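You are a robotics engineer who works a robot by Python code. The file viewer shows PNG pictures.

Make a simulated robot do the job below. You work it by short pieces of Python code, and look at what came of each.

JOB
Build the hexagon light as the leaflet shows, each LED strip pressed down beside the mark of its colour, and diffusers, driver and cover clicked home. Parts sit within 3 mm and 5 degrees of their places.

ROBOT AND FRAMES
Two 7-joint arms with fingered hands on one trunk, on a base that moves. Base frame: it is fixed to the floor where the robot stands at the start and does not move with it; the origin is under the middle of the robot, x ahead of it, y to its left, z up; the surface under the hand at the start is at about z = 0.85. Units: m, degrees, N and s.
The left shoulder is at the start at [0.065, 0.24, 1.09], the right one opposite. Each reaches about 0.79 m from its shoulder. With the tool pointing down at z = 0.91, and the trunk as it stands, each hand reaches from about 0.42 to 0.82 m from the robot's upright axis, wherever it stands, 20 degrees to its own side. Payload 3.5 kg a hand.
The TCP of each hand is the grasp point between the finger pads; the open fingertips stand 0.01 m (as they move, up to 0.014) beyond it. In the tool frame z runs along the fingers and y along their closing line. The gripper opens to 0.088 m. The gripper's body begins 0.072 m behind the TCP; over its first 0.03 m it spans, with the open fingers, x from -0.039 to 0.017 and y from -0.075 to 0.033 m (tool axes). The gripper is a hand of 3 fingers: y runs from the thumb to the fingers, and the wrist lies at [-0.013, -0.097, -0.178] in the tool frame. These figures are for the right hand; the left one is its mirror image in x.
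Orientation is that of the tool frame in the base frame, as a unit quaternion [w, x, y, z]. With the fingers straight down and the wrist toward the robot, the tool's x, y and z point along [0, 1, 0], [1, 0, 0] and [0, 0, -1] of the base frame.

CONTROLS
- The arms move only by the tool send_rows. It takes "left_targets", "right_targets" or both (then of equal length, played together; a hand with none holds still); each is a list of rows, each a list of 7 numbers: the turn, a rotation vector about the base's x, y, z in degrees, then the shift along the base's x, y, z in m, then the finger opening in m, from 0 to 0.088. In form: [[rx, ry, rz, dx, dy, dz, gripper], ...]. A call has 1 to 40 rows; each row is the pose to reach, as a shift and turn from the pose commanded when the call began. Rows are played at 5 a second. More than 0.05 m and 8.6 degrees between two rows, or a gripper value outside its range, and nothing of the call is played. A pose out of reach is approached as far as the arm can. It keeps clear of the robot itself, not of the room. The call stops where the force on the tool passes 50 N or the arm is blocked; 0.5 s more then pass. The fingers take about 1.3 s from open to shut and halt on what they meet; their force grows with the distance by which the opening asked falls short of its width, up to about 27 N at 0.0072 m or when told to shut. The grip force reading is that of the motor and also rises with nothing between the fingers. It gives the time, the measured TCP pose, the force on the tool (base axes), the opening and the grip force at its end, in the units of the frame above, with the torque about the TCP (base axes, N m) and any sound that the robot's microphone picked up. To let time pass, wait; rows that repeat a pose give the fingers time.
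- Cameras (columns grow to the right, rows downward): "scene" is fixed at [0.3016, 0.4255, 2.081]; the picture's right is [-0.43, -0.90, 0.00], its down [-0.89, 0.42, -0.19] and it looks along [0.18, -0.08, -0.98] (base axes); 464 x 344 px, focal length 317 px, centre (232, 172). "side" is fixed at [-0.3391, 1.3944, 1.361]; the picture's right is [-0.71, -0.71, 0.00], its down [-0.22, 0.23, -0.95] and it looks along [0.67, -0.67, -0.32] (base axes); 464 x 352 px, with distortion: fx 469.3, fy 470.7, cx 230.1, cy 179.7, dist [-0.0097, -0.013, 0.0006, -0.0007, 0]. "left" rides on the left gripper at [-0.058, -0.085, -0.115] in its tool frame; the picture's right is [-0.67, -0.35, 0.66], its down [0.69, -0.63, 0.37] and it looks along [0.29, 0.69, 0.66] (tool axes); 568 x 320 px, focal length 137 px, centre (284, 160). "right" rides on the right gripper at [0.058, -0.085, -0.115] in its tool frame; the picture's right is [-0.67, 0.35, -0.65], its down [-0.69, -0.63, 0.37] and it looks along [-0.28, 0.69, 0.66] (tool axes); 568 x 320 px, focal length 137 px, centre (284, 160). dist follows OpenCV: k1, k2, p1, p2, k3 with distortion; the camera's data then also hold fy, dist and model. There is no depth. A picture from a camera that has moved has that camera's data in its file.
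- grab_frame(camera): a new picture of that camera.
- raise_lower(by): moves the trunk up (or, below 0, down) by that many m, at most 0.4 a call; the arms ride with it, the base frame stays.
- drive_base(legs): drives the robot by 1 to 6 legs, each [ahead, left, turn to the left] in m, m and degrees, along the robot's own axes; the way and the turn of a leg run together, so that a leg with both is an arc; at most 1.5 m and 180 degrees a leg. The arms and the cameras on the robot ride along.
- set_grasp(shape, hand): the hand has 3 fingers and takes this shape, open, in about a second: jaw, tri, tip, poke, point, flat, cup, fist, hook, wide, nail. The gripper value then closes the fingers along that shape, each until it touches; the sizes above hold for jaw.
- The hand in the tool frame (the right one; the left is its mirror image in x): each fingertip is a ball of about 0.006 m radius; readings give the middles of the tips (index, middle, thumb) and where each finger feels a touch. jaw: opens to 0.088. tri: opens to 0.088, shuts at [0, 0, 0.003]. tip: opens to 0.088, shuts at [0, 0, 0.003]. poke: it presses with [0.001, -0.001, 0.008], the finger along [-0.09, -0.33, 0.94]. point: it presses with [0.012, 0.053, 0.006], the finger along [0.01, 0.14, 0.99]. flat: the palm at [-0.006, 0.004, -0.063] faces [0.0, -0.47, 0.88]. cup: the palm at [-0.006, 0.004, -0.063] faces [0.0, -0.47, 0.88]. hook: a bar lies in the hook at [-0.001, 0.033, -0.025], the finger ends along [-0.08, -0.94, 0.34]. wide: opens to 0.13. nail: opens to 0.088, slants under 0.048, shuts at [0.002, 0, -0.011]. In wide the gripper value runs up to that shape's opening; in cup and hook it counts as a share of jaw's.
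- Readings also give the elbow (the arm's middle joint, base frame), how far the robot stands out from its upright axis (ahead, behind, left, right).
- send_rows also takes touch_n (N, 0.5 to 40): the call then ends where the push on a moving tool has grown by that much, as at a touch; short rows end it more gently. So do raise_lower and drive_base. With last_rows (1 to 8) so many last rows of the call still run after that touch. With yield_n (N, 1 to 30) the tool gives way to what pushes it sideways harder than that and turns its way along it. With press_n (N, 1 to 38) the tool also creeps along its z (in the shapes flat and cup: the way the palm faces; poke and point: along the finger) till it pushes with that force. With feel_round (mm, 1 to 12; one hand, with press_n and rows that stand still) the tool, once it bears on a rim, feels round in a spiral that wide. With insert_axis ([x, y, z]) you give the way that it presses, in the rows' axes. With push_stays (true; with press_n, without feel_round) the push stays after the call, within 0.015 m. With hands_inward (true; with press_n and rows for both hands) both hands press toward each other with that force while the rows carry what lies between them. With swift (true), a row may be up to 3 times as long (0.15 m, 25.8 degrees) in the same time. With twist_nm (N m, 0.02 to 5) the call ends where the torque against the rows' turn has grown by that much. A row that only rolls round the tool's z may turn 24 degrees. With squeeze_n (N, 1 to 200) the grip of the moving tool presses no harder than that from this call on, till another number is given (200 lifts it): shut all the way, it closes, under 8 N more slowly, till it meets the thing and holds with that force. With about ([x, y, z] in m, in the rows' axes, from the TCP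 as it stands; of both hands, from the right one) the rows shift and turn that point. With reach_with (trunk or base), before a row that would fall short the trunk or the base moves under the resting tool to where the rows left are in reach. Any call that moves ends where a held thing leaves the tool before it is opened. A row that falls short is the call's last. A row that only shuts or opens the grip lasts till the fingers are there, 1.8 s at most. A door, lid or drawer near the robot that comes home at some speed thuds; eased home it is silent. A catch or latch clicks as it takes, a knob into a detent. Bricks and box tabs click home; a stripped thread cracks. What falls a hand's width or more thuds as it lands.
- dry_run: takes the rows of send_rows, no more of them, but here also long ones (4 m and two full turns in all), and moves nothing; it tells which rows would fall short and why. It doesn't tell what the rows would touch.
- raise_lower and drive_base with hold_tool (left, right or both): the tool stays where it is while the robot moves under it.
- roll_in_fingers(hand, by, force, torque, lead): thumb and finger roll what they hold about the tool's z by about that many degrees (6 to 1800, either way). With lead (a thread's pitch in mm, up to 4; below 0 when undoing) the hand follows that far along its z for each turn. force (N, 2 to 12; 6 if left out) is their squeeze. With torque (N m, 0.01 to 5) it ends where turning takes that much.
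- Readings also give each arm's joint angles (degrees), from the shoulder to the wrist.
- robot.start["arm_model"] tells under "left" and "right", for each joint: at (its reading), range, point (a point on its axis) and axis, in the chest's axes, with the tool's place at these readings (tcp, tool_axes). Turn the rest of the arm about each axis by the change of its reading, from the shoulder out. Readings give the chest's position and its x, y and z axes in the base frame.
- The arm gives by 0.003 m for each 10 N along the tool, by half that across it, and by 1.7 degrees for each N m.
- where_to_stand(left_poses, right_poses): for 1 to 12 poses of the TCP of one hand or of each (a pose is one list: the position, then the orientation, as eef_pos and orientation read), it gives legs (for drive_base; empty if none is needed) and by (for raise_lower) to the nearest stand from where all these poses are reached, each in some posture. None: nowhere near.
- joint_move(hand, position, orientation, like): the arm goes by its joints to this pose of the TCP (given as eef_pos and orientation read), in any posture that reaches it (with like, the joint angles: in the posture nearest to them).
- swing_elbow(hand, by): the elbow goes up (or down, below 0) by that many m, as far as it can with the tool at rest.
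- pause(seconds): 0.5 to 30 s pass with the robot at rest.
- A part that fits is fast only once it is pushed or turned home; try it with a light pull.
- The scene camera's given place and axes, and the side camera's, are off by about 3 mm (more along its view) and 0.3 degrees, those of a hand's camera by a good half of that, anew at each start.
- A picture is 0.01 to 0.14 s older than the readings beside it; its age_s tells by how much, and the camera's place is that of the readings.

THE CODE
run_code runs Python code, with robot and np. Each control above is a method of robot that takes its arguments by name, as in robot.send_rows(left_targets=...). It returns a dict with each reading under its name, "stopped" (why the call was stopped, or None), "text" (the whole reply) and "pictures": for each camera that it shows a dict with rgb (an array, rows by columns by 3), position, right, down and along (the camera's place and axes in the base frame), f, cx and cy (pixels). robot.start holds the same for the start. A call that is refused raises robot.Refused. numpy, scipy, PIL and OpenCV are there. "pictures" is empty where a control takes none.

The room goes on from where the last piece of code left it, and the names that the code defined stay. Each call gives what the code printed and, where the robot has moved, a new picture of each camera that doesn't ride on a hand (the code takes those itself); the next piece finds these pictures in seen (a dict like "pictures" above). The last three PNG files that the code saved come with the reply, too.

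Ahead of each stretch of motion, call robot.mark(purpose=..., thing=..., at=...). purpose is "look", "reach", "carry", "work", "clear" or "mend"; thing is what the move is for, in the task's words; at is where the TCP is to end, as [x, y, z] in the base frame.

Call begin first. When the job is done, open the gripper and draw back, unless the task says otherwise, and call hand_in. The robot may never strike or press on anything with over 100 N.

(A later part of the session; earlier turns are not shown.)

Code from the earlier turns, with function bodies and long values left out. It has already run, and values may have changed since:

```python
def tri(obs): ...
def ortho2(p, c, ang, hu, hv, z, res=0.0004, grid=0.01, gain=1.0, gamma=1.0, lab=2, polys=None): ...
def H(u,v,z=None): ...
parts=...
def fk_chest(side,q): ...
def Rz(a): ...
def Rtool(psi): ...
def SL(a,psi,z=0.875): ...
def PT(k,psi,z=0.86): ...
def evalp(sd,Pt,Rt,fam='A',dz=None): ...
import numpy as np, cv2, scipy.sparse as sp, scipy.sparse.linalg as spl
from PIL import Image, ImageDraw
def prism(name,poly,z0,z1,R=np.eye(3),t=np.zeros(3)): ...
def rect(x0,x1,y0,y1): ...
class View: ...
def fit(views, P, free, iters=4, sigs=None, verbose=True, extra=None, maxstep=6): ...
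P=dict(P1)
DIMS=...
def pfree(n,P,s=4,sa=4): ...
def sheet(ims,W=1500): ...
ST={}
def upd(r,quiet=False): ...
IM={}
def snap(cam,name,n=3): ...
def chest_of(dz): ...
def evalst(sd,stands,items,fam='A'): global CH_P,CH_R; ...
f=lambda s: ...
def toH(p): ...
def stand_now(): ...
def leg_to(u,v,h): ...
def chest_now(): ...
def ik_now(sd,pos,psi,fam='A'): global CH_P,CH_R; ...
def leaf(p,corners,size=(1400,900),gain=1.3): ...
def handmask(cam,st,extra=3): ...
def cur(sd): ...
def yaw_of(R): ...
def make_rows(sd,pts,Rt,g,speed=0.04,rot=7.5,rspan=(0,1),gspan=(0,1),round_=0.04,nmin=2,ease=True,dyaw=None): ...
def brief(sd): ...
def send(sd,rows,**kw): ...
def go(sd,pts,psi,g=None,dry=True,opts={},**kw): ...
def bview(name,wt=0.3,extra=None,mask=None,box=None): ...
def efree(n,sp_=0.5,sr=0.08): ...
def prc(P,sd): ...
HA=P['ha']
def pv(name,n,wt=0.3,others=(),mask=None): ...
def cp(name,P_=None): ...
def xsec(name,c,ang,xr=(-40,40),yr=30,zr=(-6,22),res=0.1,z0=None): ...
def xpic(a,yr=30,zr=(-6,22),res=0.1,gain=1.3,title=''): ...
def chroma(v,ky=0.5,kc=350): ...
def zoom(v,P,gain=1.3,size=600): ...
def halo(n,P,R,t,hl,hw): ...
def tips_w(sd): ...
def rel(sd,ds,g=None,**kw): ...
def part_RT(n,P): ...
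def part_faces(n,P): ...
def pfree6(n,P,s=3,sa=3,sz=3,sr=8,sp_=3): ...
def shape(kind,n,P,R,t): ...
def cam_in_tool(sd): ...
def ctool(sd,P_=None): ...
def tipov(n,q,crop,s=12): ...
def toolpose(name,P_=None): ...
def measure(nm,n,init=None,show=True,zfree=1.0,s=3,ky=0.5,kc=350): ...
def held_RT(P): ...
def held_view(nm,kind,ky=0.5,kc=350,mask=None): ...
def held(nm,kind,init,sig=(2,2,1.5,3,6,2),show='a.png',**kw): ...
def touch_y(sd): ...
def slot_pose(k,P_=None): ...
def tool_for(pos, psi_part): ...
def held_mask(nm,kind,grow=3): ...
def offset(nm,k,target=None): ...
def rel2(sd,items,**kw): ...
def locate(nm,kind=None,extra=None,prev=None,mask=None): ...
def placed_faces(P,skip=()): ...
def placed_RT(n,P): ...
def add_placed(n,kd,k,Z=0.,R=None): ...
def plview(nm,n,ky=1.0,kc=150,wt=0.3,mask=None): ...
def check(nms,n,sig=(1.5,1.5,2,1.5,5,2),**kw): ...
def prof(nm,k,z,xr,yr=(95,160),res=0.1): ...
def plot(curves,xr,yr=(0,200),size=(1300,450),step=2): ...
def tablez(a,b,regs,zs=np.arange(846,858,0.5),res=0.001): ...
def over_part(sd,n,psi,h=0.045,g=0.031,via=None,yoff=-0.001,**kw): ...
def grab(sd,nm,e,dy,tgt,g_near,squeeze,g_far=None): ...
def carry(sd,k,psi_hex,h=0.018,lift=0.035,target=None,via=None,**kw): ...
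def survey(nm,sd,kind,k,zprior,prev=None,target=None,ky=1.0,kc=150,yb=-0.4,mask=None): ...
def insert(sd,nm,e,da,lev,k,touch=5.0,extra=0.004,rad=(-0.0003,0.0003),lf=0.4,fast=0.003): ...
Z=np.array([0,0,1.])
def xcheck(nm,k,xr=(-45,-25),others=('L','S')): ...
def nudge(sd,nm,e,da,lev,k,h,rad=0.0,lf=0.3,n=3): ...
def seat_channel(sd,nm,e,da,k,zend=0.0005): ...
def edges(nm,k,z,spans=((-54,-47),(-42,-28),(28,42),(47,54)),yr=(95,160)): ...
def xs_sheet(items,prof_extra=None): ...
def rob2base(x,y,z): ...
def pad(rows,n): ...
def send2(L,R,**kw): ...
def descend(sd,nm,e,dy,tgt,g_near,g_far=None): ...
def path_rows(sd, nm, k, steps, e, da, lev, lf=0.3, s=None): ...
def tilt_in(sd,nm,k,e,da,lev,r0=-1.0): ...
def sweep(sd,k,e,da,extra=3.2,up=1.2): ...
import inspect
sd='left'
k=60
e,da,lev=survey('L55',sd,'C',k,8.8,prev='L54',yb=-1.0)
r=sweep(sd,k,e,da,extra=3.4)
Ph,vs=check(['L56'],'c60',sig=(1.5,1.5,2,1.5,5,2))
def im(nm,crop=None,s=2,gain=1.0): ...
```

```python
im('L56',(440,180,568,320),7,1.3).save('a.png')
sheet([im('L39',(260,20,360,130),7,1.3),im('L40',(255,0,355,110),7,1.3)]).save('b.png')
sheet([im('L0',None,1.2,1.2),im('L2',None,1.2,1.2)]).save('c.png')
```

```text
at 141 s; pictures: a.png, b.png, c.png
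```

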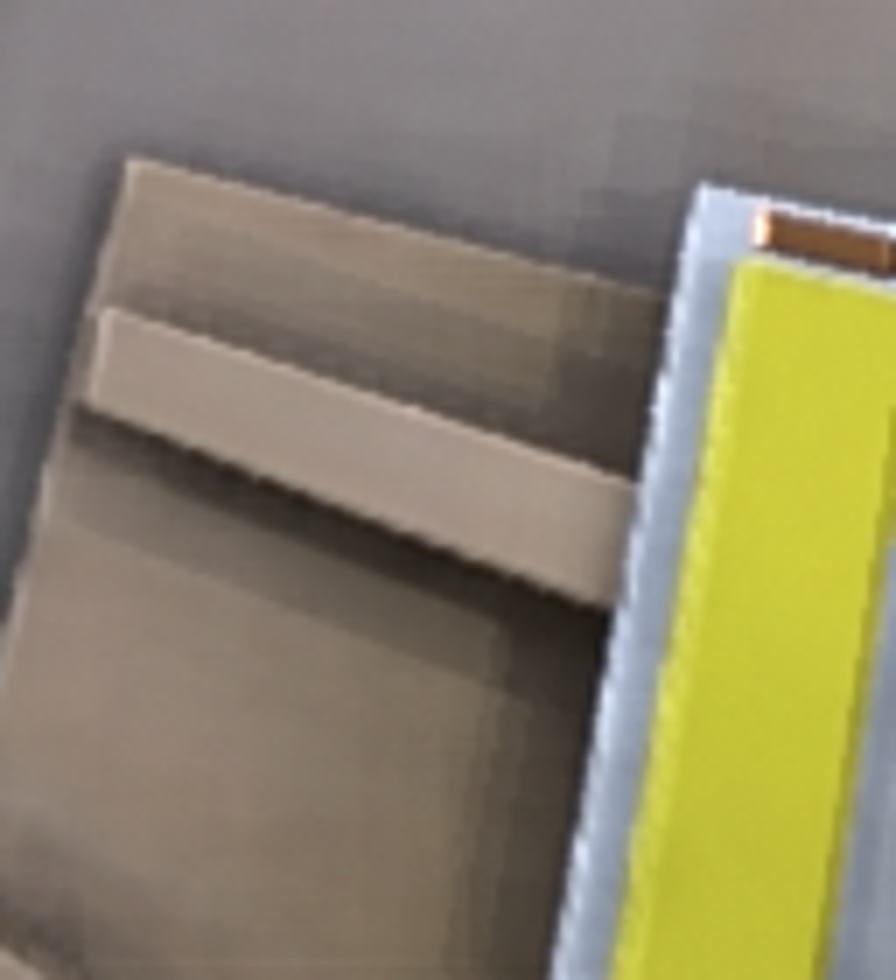

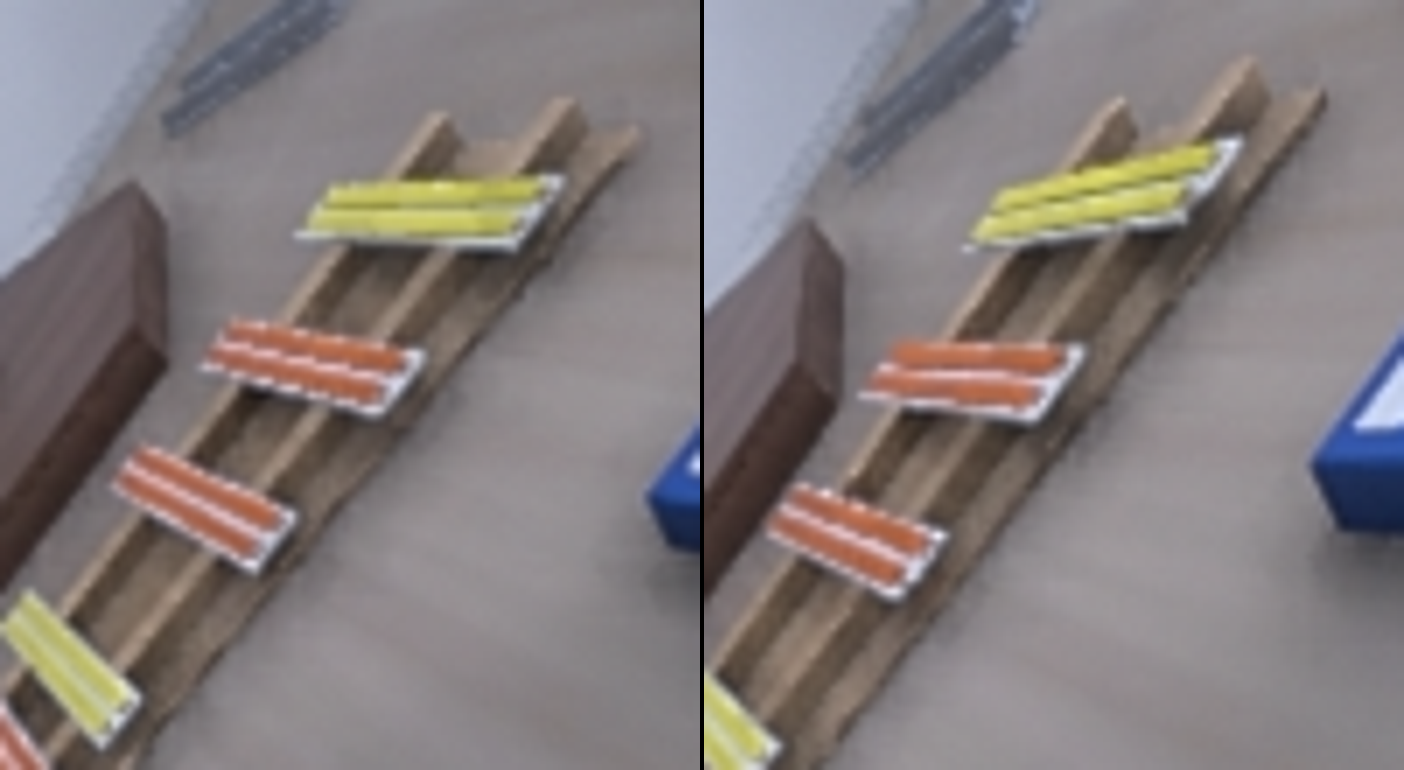

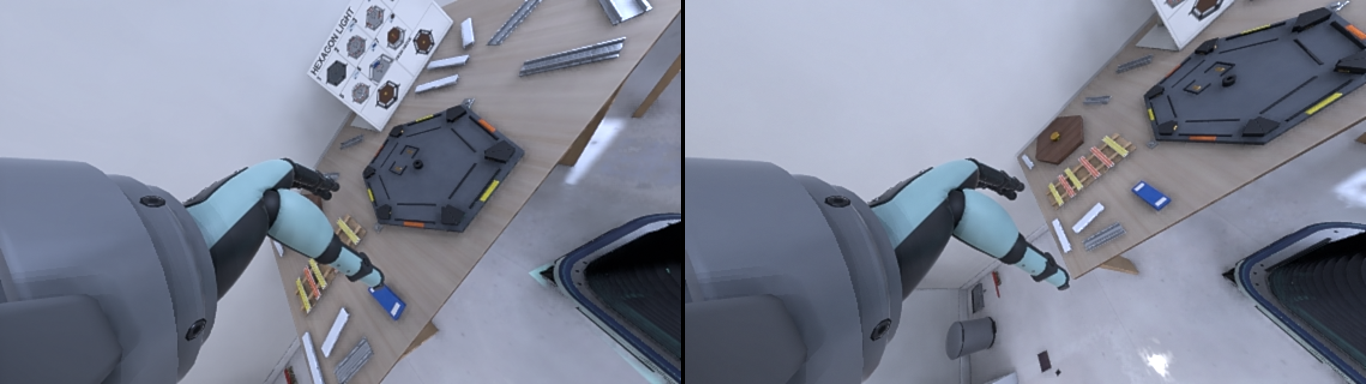

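```python
c=H(0.067,0.26,0)
ims=[ortho2(cp(nm),c,HA,0.075,0.06,(P['zt']+20)*1e-3,res=0.00025,gain=1.4) for nm in ['L54','L56','L39']]
sheet(ims,1500).save('a.png')
for nm in ['L54','L55','L56','L39','L40','L2','L0']: print(nm,np.round(toH(cp(nm)['position']),4) if True else '',cp(nm)['position'])
```

```text
L54 [0.0524 0.2101] [0.50318161 0.48436837 1.00845458]
L55 [0.055  0.2098] [0.50569997 0.48477494 0.99319582]
L56 [0.0559 0.2106] [0.50635457 0.48576019 1.01783889]
L39 [-0.2342  0.4057] [0.17568114 0.59905041 1.01499349]
L40 [-0.2333  0.4039] [0.17697606 0.59755063 0.97739584]
L2 [-0.3067  0.3716] [0.11442402 0.54723902 1.35110413]
L0 [-0.2403  0.129 ] [0.24141828 0.33018616 1.25157449]
at 141 s; pictures: a.png
```

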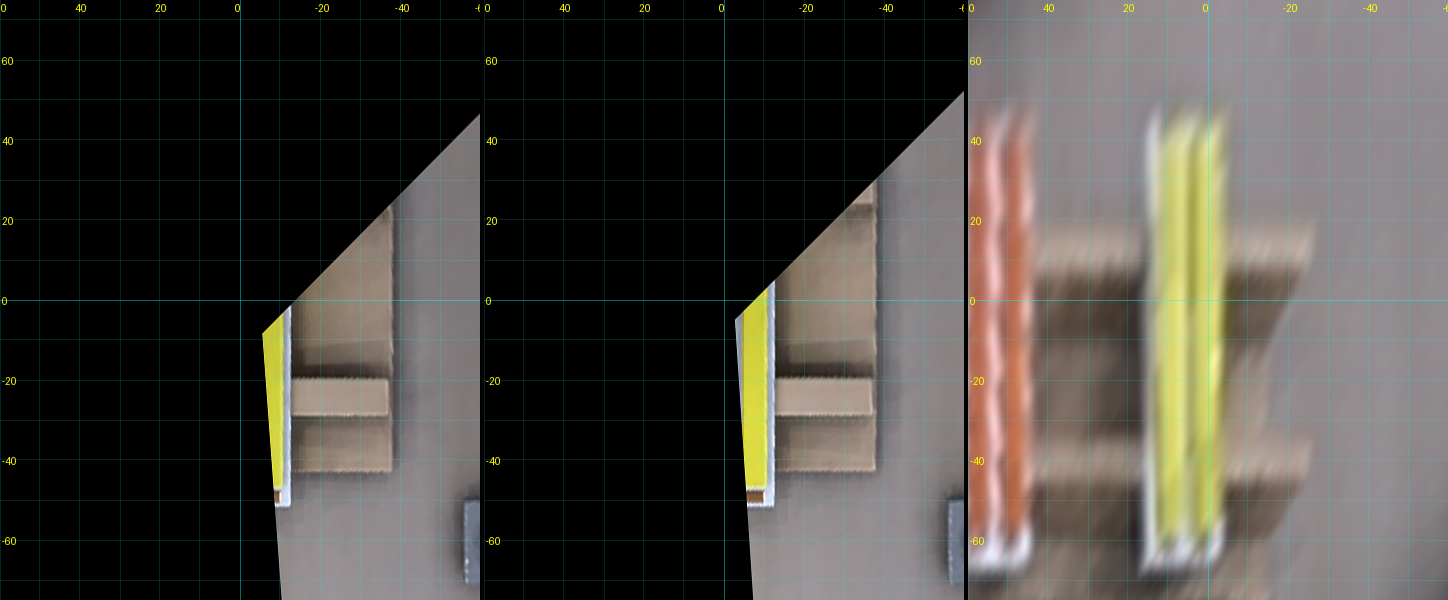

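```python
def T_(obs):
    X,res=tri([(cp(n),u,v) for n,u,v in obs]); print(np.round(np.array(toH(X))*1000,1),'z-zt %.1f'%(X[2]*1000-P['zt']),res); return X
T_([('L56',440+700/7,180+185/7),('L39',260+565/7,20+177/7),('L40',255+539/7,140/7)])
T_([('L56',440+100/7,180+310/7),('L39',260+575/7,20+99/7),('L40',255+548/7,59/7)])
T_([('L56',440+130/7,180+157/7),('L39',260+638/7,20+127/7),('L40',255+620/7,88/7)])
ims=[ortho2(cp(nm),c,HA,0.075,0.06,(P['zt']+12.5)*1e-3,res=0.00025,gain=1.4) for nm in ['L56','L39','L40']]
sheet(ims,1500).save('a.png')
```

```text
[ 13.7 249.5] z-zt 13.2 [array([0.76, 0.47]), array([ 0.4 , -0.17]), array([-0.3,  0.1])]
[ 38.4 224.3] z-zt 11.6 [array([1.87, 1.49]), array([ 0.19, -0.41]), array([ 0.37, -0.06])]
[ 20.6 224. ] z-zt 1.9 [array([0.72, 0.54]), array([ 0.22, -0.18]), array([-0.  , -0.02])]
at 141 s; pictures: a.png
```

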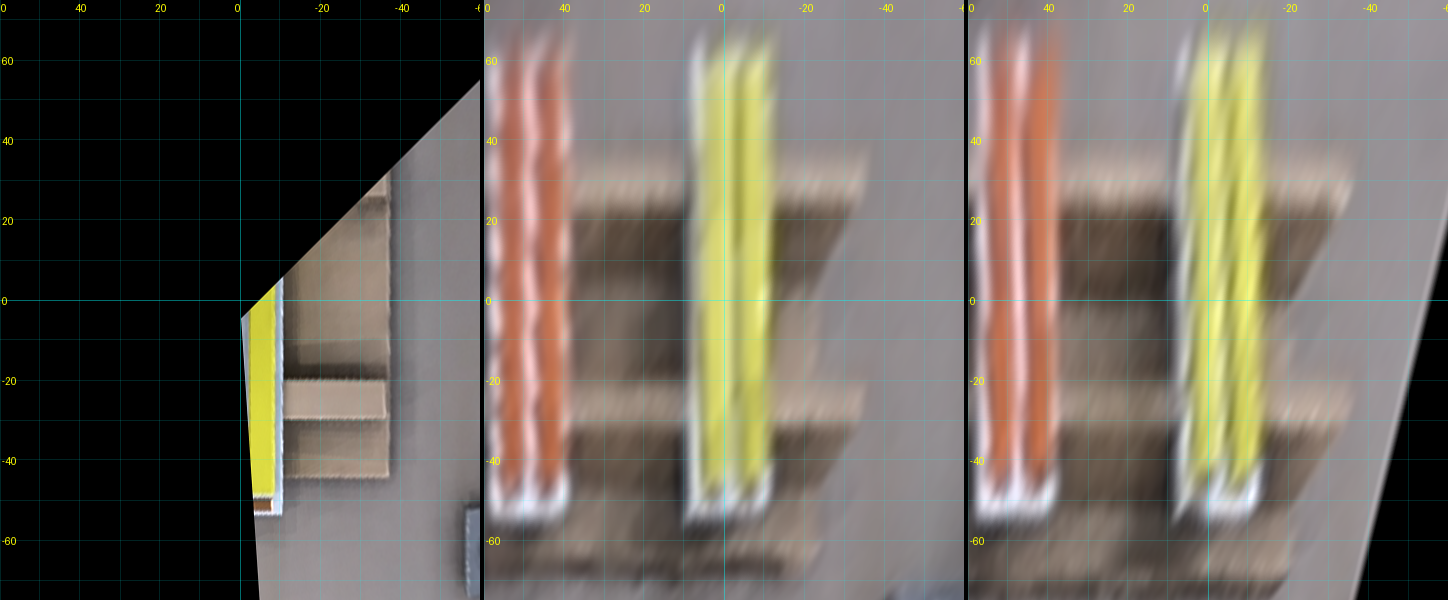

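```python
print(stand_now())
items=[PT(n,-90,0.87) for n in ['Y1','O1','O2','Y2','O3','Y3']]+[SL(0,0,0.88),SL(120,-60,0.88),SL(240,-120,0.88),SL(240,60,0.88),SL(60,-120,0.88),SL(180,0,0.88),SL(300,-60,0.88)]
stands=[(-0.4505,0.097,h,0.096) for h in (-44.6,-30,-20,-10,0,10)]+[(-0.52,0.15,-20,0.096),(-0.48,0.12,-20,0.096),(-0.48,0.12,-10,0.096),(-0.5,0.2,-30,0.096),(-0.5,0.15,-30,0.096),(-0.5,0.1,-10,0.096)]
mg,Q,sw=evalst('left',stands,items)
np.set_printoptions(linewidth=200,suppress=True)
for s,m in zip(stands,mg): print(s,np.round(m))
print(parts)
```

```text
(np.float64(-0.45062089150859935), np.float64(0.09743609920994006), np.float64(-44.5201036375825), 0.09600000000000003)
(-0.4505, 0.097, -44.6, 0.096) [46. 41. 37. 31. 29. 25. 45. -7. 50. 30. 42.  7. 53.]
(-0.4505, 0.097, -30, 0.096) [51. 46. 41. 36. 33. 31. 52.  4. 61. 30. 44. 14. 67.]
(-0.4505, 0.097, -20, 0.096) [52. 48. 43. 38. 36. 33. 53. 15. 51. 21. 45.  2. 55.]
(-0.4505, 0.097, -10, 0.096) [53. 49. 45. 40. 38. 35. 45. 26. 38.  5. 46.  0. 39.]
(-0.4505, 0.097, 0, 0.096) [ 53.  49.  46.  42.  40.  30.  30.  39.  23. -21.  38.  17.  23.]
(-0.4505, 0.097, 10, 0.096) [ 47.  45.  41.  30.  22. -19.  10.  52.   4. -39.   1.  23. -19.]
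(-0.52, 0.15, -20, 0.096) [ 54.  51.  47.  42.  40.  38.  40.  40.  36. -30.  39.  16.  29.]
(-0.48, 0.12, -20, 0.096) [53. 49. 45. 40. 38. 35. 55. 25. 46. 13. 46. -4. 49.]
(-0.48, 0.12, -10, 0.096) [ 54.  50.  46.  42.  40.  37.  38.  38.  30. -23.  42.  14.  32.]
(-0.5, 0.2, -30, 0.096) [ 59.  54.  50.  44.  42.  38.  50.  30.  44. -30.  49.   1.  41.]
(-0.5, 0.15, -30, 0.096) [54. 50. 46. 41. 38. 35. 57. 23. 51. 15. 46. -6. 56.]
(-0.5, 0.1, -10, 0.096) [ 52.  48.  45.  41.  36.  20.  40.  41.  33. -18.  35.  18.  33.]
{'C1': (-0.114, -0.2885, 11.5), 'C2': (-0.129, -0.412, -52), 'C3': (0.0276, -0.417, 79.6), 'C4': (np.float64(0.3205514515397702), np.float64(-0.000879396071231368), np.float64(34.8492069994596)), 'C5': (np.float64(0.3202867442443472), np.float64(0.1645460512506255), np.float64(24.259213987479093)), 'C6': (-0.148, 0.457, 86.5), 'D1': (0.12, -0.248, 15.4), 'D2': (0.133, -0.323, 0.4), 'D3': (0.133, -0.42, -56.3), 'D4': (-0.08, 0.4625, -80.2), 'D5': (-0.076, 0.5655, -3), 'D6': (0.34, 0.553, 7.2), 'Y1': (0.067, 0.26, 0), 'O1': (0.067, 0.31, 0), 'O2': (0.067, 0.3595, 0), 'Y2': (0.069, 0.424, 0), 'O3': (0.067, 0.4585, 0), 'Y3': (0.067, 0.508, 0), 'DR': (-0.1215, 0.2985, 6), 'CV': (0.292, 0.3765, 90)}
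at 141 s; pictures: none, as the robot has not moved
```

```python
items=[PT(n,-90,0.87) for n in ['Y1','Y3']]+[SL(0,0,0.88),SL(120,-60,0.88),SL(240,-120,0.88),SL(60,-120,0.88),SL(180,0,0.88),SL(180,0,0.93),SL(300,-60,0.88)]
stands=[(u,v,h,0.096) for u in (-0.52,-0.545,-0.57) for v in (0.13,0.17,0.21) for h in (-18,-25,-32,-39)]
mg,Q,sw=evalst('left',stands,items)
o=np.argsort(-mg.min(1))
for i in o[:10]: print(stands[i],np.round(mg[i]))
i=o[0]; print(np.round(Q[i]))
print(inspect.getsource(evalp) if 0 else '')
print(ST['robot x, y, heading'], {k:v for k,v in ST.items() if 'stands' in k or 'elbow' in k})
```

```text
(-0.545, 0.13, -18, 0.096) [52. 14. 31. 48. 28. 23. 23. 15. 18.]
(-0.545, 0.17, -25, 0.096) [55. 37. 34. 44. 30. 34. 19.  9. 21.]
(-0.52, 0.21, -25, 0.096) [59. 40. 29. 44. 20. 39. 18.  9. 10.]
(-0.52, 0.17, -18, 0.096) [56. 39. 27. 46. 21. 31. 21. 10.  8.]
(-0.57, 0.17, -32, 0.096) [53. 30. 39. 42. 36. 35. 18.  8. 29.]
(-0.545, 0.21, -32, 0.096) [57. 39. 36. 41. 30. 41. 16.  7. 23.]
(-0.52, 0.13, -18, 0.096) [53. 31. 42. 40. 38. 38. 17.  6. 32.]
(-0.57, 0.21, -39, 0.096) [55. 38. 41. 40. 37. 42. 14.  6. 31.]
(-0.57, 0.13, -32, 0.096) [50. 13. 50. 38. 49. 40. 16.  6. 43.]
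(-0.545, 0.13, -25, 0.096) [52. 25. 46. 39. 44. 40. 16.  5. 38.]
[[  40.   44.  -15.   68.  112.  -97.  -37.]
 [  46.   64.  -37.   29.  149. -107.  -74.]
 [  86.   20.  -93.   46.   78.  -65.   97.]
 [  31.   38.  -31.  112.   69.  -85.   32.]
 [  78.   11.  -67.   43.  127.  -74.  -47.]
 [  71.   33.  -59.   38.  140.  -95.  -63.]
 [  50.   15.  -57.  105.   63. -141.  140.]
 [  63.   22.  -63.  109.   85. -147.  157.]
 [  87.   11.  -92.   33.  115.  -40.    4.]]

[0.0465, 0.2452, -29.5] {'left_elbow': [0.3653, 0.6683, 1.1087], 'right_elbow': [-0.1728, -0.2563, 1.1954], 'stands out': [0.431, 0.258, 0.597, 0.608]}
at 141 s; pictures: none, as the robot has not moved
```

```python
def links(sd,stand,q):
    Rc,pc=chest_of(stand[3]); t,R,pts,ax=fk_chest(sd,q)
    return (np.vstack([pts[[1,3,5,6]],t])@Rc.T+pc)@Rz(stand[2]).T+[stand[0],stand[1],0]
stands=[(-0.545,0.17,-25,0.096),(-0.545,0.15,-21,0.096),(-0.55,0.16,-20,0.05),(-0.55,0.17,-25,0.05),(-0.56,0.17,-25,0.0),(-0.53,0.15,-20,0.14),(-0.53,0.15,-20,0.17)]
mg,Q,sw=evalst('left',stands,items)
for s,m,q in zip(stands,mg,Q):
    print(s,np.round(m)); print('    ',np.round(q[6]),np.round(links('left',s,q[6]),2).tolist())
```

```text
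(-0.545, 0.17, -25, 0.096) [55. 37. 34. 44. 30. 34. 19.  9. 21.]
     [  50.   16.  -56.  103.   67. -145.  147.] [[-0.39, 0.36, 1.2], [-0.18, 0.29, 0.99], [-0.22, 0.01, 1.06], [-0.19, 0.01, 1.01], [-0.12, 0.0, 0.88]]
(-0.545, 0.15, -21, 0.096) [53. 27. 31. 47. 28. 28. 22. 12. 18.]
     [  50.   15.  -57.  104.   65. -142.  143.] [[-0.41, 0.35, 1.2], [-0.19, 0.29, 0.99], [-0.22, 0.01, 1.06], [-0.19, 0.01, 1.01], [-0.12, -0.0, 0.88]]
(-0.55, 0.16, -20, 0.05) [50. 32. 38. 39. 35. 37. 10. 13. 28.]
     [  67.   20.  -63.  107.   88. -150.  162.] [[-0.4, 0.36, 1.15], [-0.14, 0.28, 1.01], [-0.22, 0.01, 1.06], [-0.19, 0.01, 1.01], [-0.12, -0.0, 0.88]]
(-0.55, 0.17, -25, 0.05) [50. 32. 46. 34. 42. 41.  6.  9. 37.]
     [ 115.   26. -113.  110.   92.  -89.  166.] [[-0.38, 0.35, 1.17], [-0.12, 0.21, 1.24], [-0.22, 0.01, 1.06], [-0.19, 0.01, 1.01], [-0.12, 0.0, 0.88]]
(-0.56, 0.17, -25, 0.0) [39. 24. 53. 26. 47. 35.  8. 12. 45.]
     [ 124.   32. -110.  115.   99.  -92.  164.] [[-0.38, 0.34, 1.11], [-0.12, 0.22, 1.23], [-0.22, 0.01, 1.06], [-0.19, 0.01, 1.01], [-0.12, 0.0, 0.88]]
(-0.53, 0.15, -20, 0.14) [  49.   16.   12.   56.    2.    9.   35.   22. -373.]
     [  45.   12.  -61.   96.   52. -129.  135.] [[-0.41, 0.36, 1.24], [-0.21, 0.3, 1.03], [-0.22, 0.01, 1.06], [-0.19, 0.01, 1.01], [-0.12, 0.0, 0.88]]
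(-0.53, 0.15, -20, 0.17) [ 39. -22. -28.  65. -30. -28.  34.  33. -41.]
     [  42.   11.  -63.   90.   44. -119.  130.] [[-0.42, 0.36, 1.27], [-0.22, 0.3, 1.05], [-0.22, 0.01, 1.06], [-0.19, 0.01, 1.01], [-0.12, 0.0, 0.88]]
at 141 s; pictures: none, as the robot has not moved
```

```python
P.update(sz=12.0,sl=56.3,sw=9.2,st=1.7)
for n,(u_,v_) in dict(Y1=(0.070,0.2587),O1=(0.070,0.309),O2=(0.070,0.3585),Y2=(0.071,0.423),O3=(0.070,0.4575),Y3=(0.070,0.507)).items():
    c=H(u_,v_,0); P[n+'_x']=c[0]*1000; P[n+'_y']=c[1]*1000; P[n+'_a']=HA
robot.mark(purpose='reach',thing='first orange strip',at=[P['O1_x']*1e-3,P['O1_y']*1e-3,0.87])
r=rel(sd,[Z*0.012,Z*0.028,Z*0.04])
leg=leg_to(-0.54,0.16,-23); print(leg)
r=upd(robot.drive_base(legs=[leg])); print(r['stopped'],stand_now()); brief('left'); print(np.round(toH(cur('left')[0]),3))
snap(sd,'L57'); im('L57',s=2.2,gain=1.2).save('a.png')
```

```text
left t=141.9 pos [538.3 389.  942.5] yaw -106.10 tilt [-0.29  0.39] F [0.0, -0.3, -0.3] w 0.0279 gf 0.0 q [2, 79, -2, 108, 135, -82, -40] elb [0.37 0.68 1.14]
    {"left joints allow a turn about the tool's z of": [210.0, -140.0]}
[-0.10975117861980552, 0.0024535698102257576, 21.520103637582505]
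None (np.float64(-0.5415236345295934), np.float64(0.16034350188449892), np.float64(-23.320103637582505), 0.09600000000000003)
left t=143.9 pos [349.6 597.6 943.3] yaw -84.61 tilt [-0.36  0.33] F [-1.0, 0.0, 0.6] w 0.0279 gf 0.1 q [2, 80, -2, 108, 135, -82, -40] elb [0.09 0.81 1.14]
[-0.067  0.359]
at 144 s; pictures: scene, side, a.png
```

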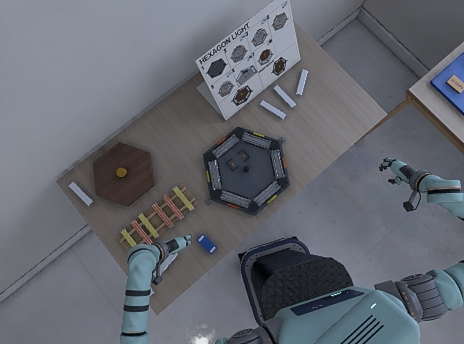

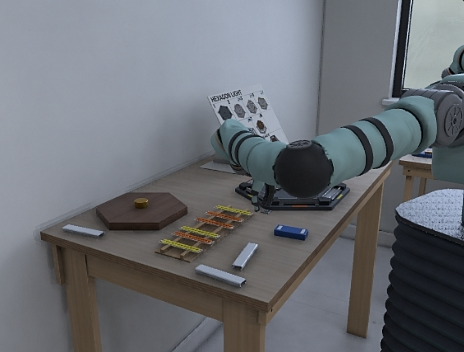

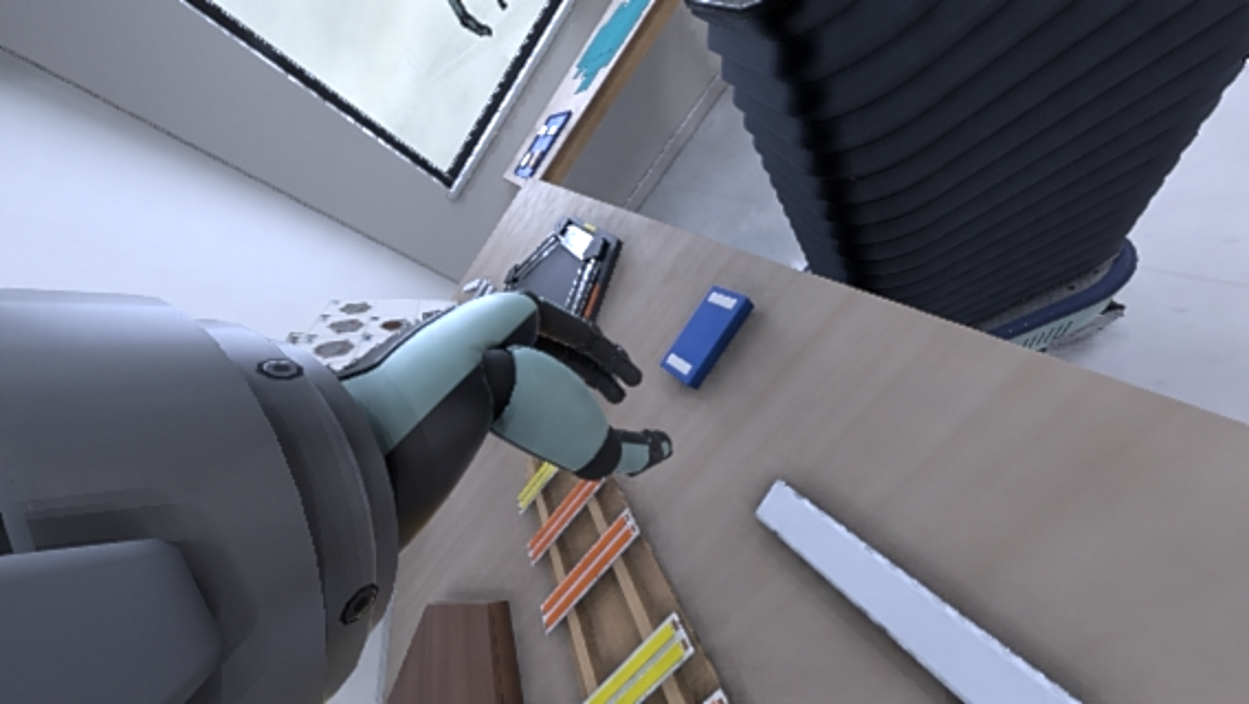

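```python
p,_=cur(sd); t=np.array([P['O1_x'],P['O1_y'],P['zt']+P['sz']+40])*1e-3+0.005*Rtool(HA-90)[:,0]
r=go(sd,[[*(p+(t-p)*0.8)[:2],0.935],t],HA-90,0.027)
snap(sd,'L58'); im('L58',s=2.2,gain=1.2).save('a.png')
c=H(0.07,0.335,0)
ortho2(cp('L58'),c,HA,0.075,0.11,(P['zt']+13.7)*1e-3,res=0.00018,gain=1.3).save('b.png')
```

```text
left t=145.6 pos [498.3 585.  906.1] yaw -75.30 tilt [-0.13  0.1 ] F [-0.1, -0.8, -0.9] w 0.0281 gf 0.0 q [36, 61, -22, 74, 125, -88, -38] elb [0.2  0.73 1.09]
    {"left joints allow a turn about the tool's z of": [200.0, -150.0]}
at 146 s; pictures: scene, side, a.png, b.png
```

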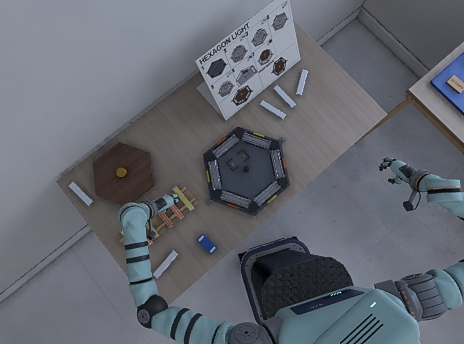

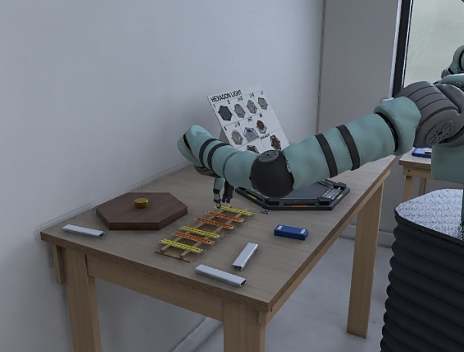

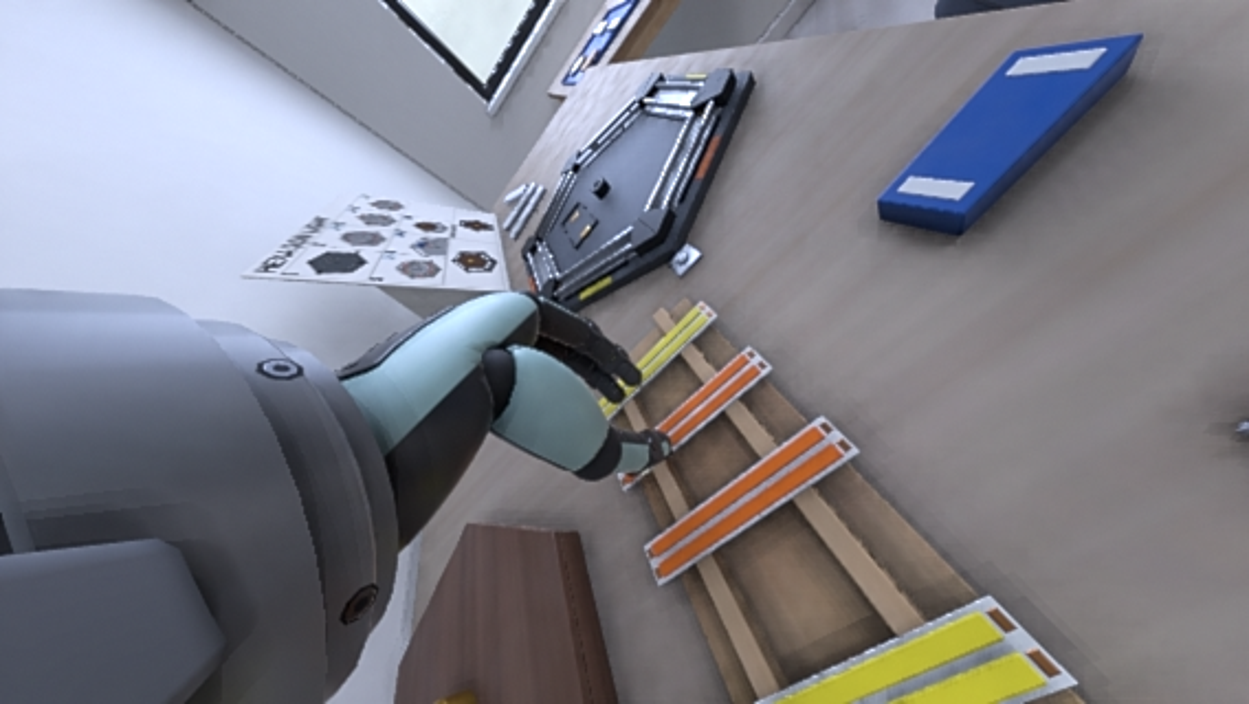

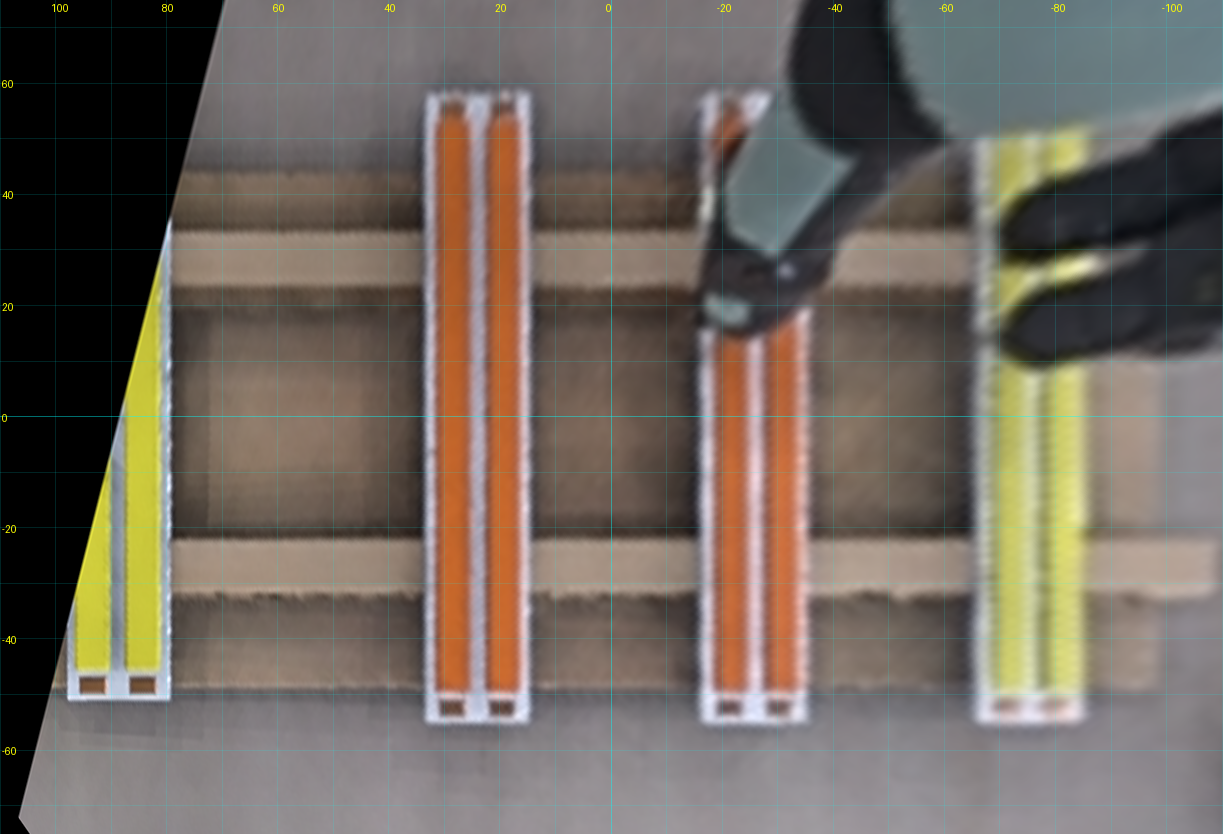

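```python
_shape1=shape
def shape(kind,n,P,R,t):
    if kind=='S':
        m=1e-3;A=lambda r:np.array(r)*m
        F=prism(n+'.b',A(rect(-P['sl'],P['sl'],-P['sw'],P['sw'])),0,P['st']*m,R,t)
        for sg in (1,-1):
            F+=prism(n+'.r%d'%sg,A(rect(-P['srl'],P['srl'],sg*(P['src']-P['srw']),sg*(P['src']+P['srw']))),P['st']*m,(P['st']+P['srh'])*m,R,t)
            for s2 in (1,-1):
                F+=prism(n+'.p%d%d'%(sg,s2),A(rect(s2*(P['sl']-4),s2*(P['sl']-1),sg*(P['src']-2.2),sg*(P['src']+2.2))),P['st']*m,(P['st']+0.15)*m,R,t)
        return F
    return _shape1(kind,n,P,R,t)
P.update(sl=56.5,sw=9.1,st=1.6,srl=51.6,src=4.5,srw=3.0,srh=0.8)
DIMS['S']=['sl','sw','st','sz','srl','src','srw','srh']
for n,(u_,v_) in dict(Y1=(0.0715,0.2592),O1=(0.0715,0.309),O2=(0.0715,0.359),Y2=(0.0755,0.4235)).items():
    c=H(u_,v_,0); P[n+'_x']=c[0]*1000; P[n+'_y']=c[1]*1000; P[n+'_a']=HA
def sv(nm,n,ky=1.0,kc=150): return chroma(pv(nm,n),ky,kc)
vs=[sv('L58',n) for n in ['Y1','O1','O2','Y2']]+[sv('L57',n) for n in ['O1','O2','Y2']]+[sv('L56','Y1')]
fr={}
for n in ['Y1','O1','O2','Y2']: fr.update(pfree(n,P,3,2))
for k_,s_ in dict(sl=1,sw=1,st=0.8,sz=2,srl=1,src=0.5,srw=0.5,srh=0.8).items(): fr[k_]=(0.25,P[k_],s_)
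for nm in ['L57','L56']:
    for i in range(6): P.setdefault(nm+'e%d'%i,0.)
fr.update(efree('L57',2,0.15)); fr.update({k_:(a,P[k_],1 if i<3 else 0.08) for i,(k_,(a,b,c_)) in enumerate(efree('L56').items())})
Ps,sds=fit(vs,P,fr,6,sigs=[1.4,1.0,0.7],verbose=False); prc(Ps,sds); print([round(v.rms,1) for v in vs])
sheet([zoom(v,Ps,1.3,480) for v in vs],1500).save('a.png')
```

```text
Y1_x=508.15(0.42)  Y1_y=535.07(0.23)  Y1_a=14.94(0.15)  O1_x=495.85(0.35)  O1_y=585.02(0.23)  O1_a=14.94(0.24)  O2_x=482.90(0.19)  O2_y=633.25(0.09)  O2_a=15.02(0.07)  Y2_x=470.02(0.19)  Y2_y=696.67(0.11)  Y2_a=14.97(0.11)  sl=56.33(0.17)  sw=9.48(0.06)  st=2.05(0.43)  sz=10.88(0.45)  srl=50.91(0.18)  src=4.46(0.03)  srw=2.94(0.04)  srh=1.83(0.17)
L57e [ 0.79 -0.07 -0.4  -0.05  0.03 -0.02] +- [0.46 0.52 0.39 0.08 0.09 0.08]
L56e [ 0.72 -1.06  0.64  0.03  0.04  0.03] +- [0.43 0.37 0.34 0.07 0.07 0.07]
[5.3, 6.1, 5.6, 5.6, 5.3, 4.6, 5.4, 5.5]
at 146 s; pictures: a.png
```

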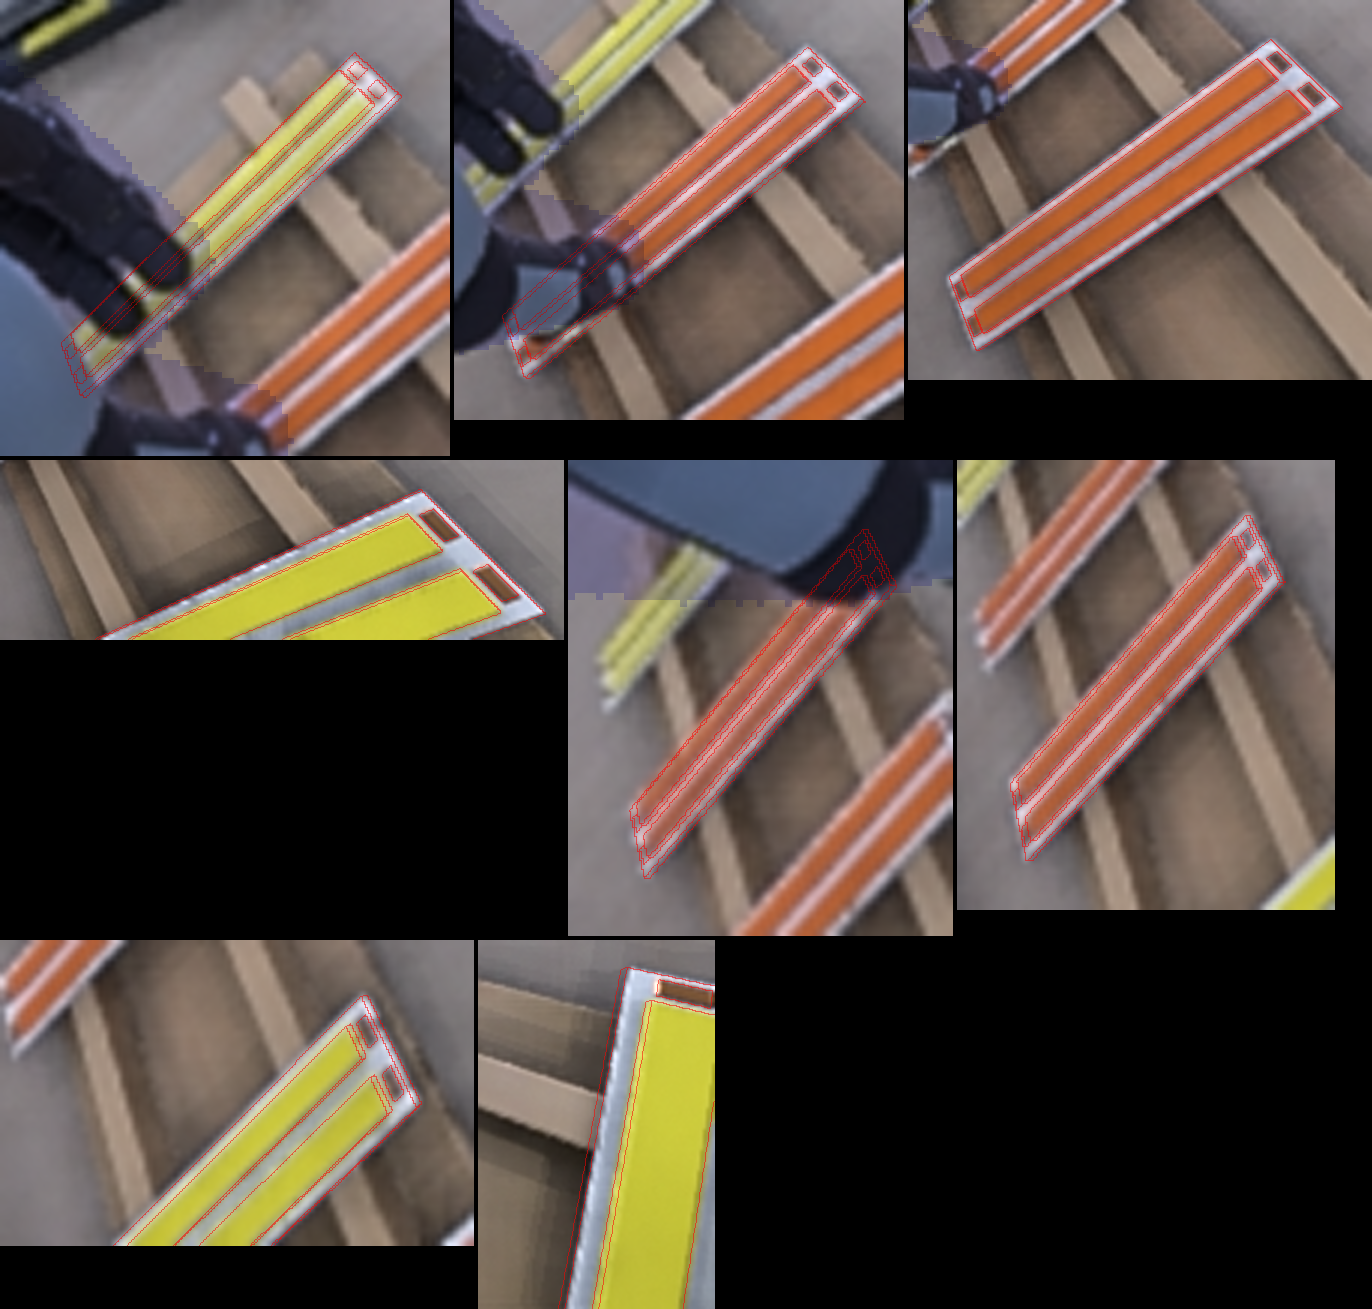

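```python
for k_ in fr:
    P[k_]=Ps[k_]
P.update(sw=9.2,st=1.8,srh=1.7,sz=11.2)
Pz,e,dy=measure('L58','O1',ky=0.8,kc=200,zfree=0.6)
r=descend(sd,'L58',e,dy,(-2.5,-1.0,5.0),0.027)
snap(sd,'L59')
Pz,e,dy=measure('L59','O1',ky=0.8,kc=200,zfree=1.5)
print(ST['left_fingertips'])
```

```text
O1_x=495.89(0.33)  O1_y=585.12(0.36)  O1_a=14.91(0.24)  O1_z=0.06(0.56)
L58 tool [498.5 585.2 906.9] part in tool [-2.5 -0.6 41.2] dyaw 0.23 rms 5.9
left t=146.8 pos [500.9 585.5 870. ] yaw -74.83 tilt [-0.14  0.21] F [0.2, -0.5, 0.2] w 0.0281 gf 0.0 q [35, 58, -23, 70, 122, -86, -42] elb [0.2  0.72 1.07]
    {"left joints allow a turn about the tool's z of": [190.0, -160.0]}
O1_x=496.33(0.27)  O1_y=585.70(0.56)  O1_a=15.09(0.24)  O1_z=0.67(0.75)
L59 tool [500.1 586.5 871.1] part in tool [-3.8 -0.3  4.7] dyaw -0.14 rms 4.9
[[-0.0047, 0.02, 0.0025], [0.0095, 0.0208, 0.0032], [-0.0005, -0.0197, 0.0033]]
at 147 s; pictures: scene, side, a.png
```

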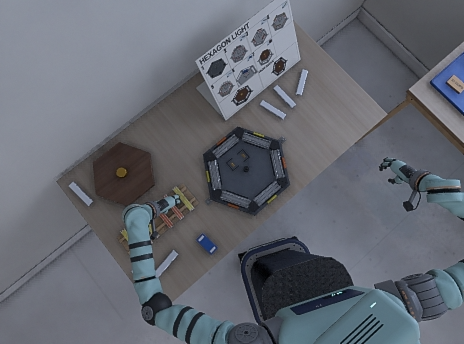

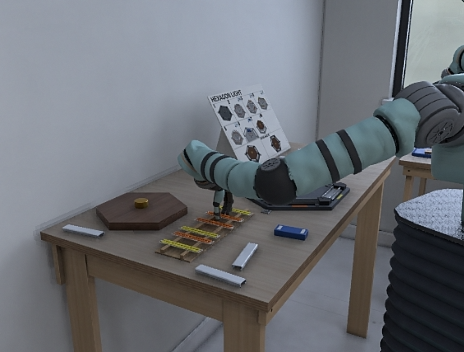

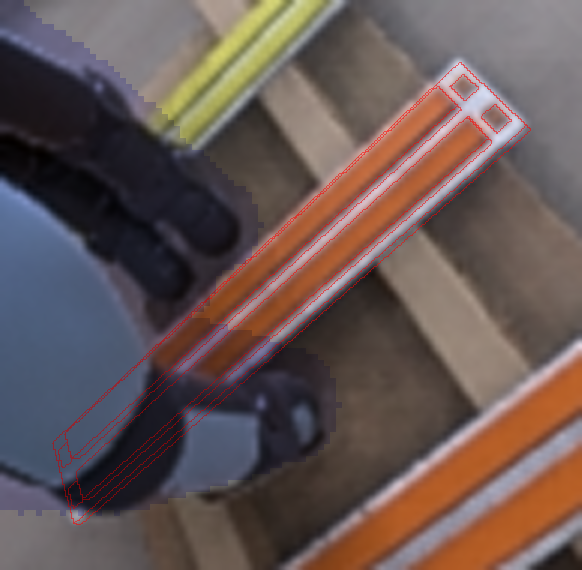

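```python
r=rel(sd,[Z*0,Z*0],g=0.0,squeeze_n=5)
print(touch_y(sd), ST['left_fingertips'])
snap(sd,'L60')
vh=held('L60','S',(-3.8,touch_y(sd)-1.0,4.7,0,0,0),sig=(2,1.0,1.0,3,4,1.0),ky=0.8,kc=200)
```

```text
left t=148.1 pos [500.8 585.6 870.2] yaw -74.83 tilt [-0.13  0.1 ] F [-0.4, 0.3, -0.1] w 0.0126 gf 5.0 q [35, 58, -23, 70, 122, -86, -42] elb [0.2  0.72 1.07]
    {'left_mean force': [-0.02, 0.03, 0.07], 'left_touch': [[-0.0052, 0.0094, 0.0029], [0.0094, 0.0084, 0.0047], [-0.0001, -0.0089, 0.0026]], 'right_mean force': [0.09, -0.1, -0.09], "left joints allow a turn about the tool's z of": [190.0, -160.0]}
-0.02499999999999985 [[-0.0046, 0.0148, 0.0036], [0.0092, 0.0123, 0.0043], [-0.0004, -0.0136, 0.0035]]
h_x=-4.10(0.22)  h_y=-0.96(0.26)  h_z=4.42(0.31)  h_a=3.73(0.46)  h_r=-0.32(1.39)  h_p=0.25(0.58)
rms 4.8
at 148 s; pictures: scene, side, a.png
```

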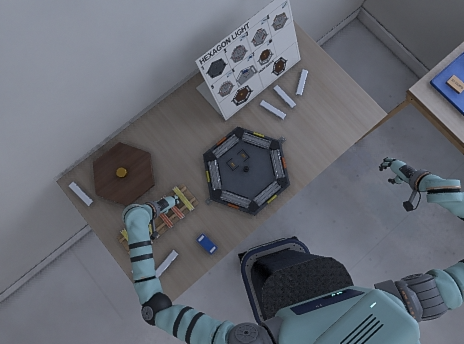

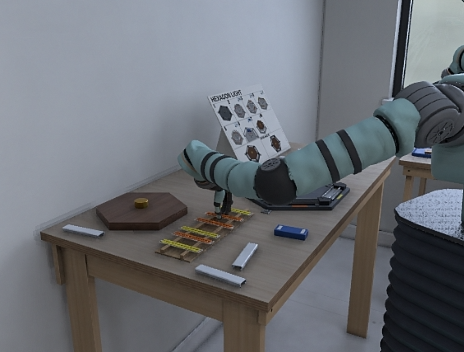

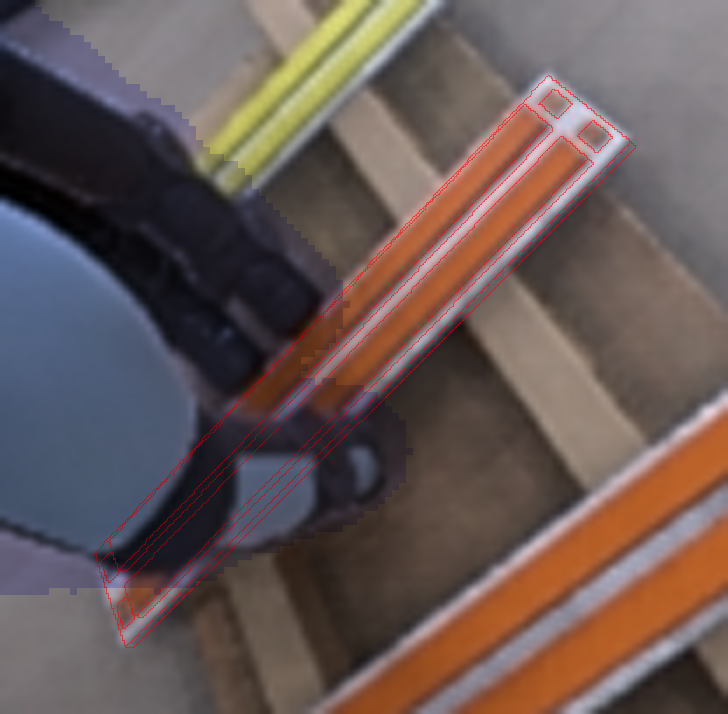

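```python
def chan_pose(k,z=None):
    R,t=placed_RT('c%d'%k,P); sp_,a=slot_pose(k); er=Rz(a)[:,0]
    return sp_+er*P['c%d_x'%k]*1e-3+Z*(P['ct'] if z is None else z)*1e-3,a+P['c%d_a'%k]
print({k:(round(P['c%d_x'%k],2),round(P['c%d_a'%k],2)) for k in range(0,360,60)})
k=120
robot.mark(purpose='carry',thing='first orange strip',at=[*slot_pose(k)[0][:2],0.885])
r=carry(sd,k,-60,h=0.024,lift=0.045,target=chan_pose(k))
e,da,lev=survey('L61',sd,'S',k,4.4,target=chan_pose(k),yb=-1.0,ky=0.8,kc=200)
```

```text
{0: (-0.6, 0.0), 60: (0.0, 0.0), 120: (0.0, 0.0), 180: (-0.7, 0.0), 240: (0.55, 0.0), 300: (0.6, 0.0)}
STOPPED: stopped in row 3 (left hand): the held thing left the tool; the commanded pose is now the measured one
left t=149.1 pos [498.5 580.8 896.5] yaw -74.02 tilt [0.21 0.15] F [0.2, 0.0, -0.1] w 0.0018 gf 0.0 q [35, 61, -23, 75, 123, -86, -37] elb [0.2  0.73 1.08]
    {"left joints allow a turn about the tool's z of": [200.0, -150.0], 'stopped in row 3 (left hand)': 'the held thing left the tool; the commanded pose is now the measured one'}
h_x=-3.14(1.26)  h_y=-1.84(0.49)  h_z=4.37(0.54)  h_a=5.07(1.17)  h_r=-0.35(1.94)  h_p=0.06(0.59)
rms 8.1
L61 cam err [ 0.3  -2.61 -0.47  0.21  0.03  0.04] rms 6.5 tool [496.8 580.3 898.3]
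slot-part (radial,tangential,z) mm [-106.86  211.97  -26.7 ] dyaw 24.09 level [-0.24 -0.2   0.  ]
at 149 s; pictures: scene, side, a.png
```

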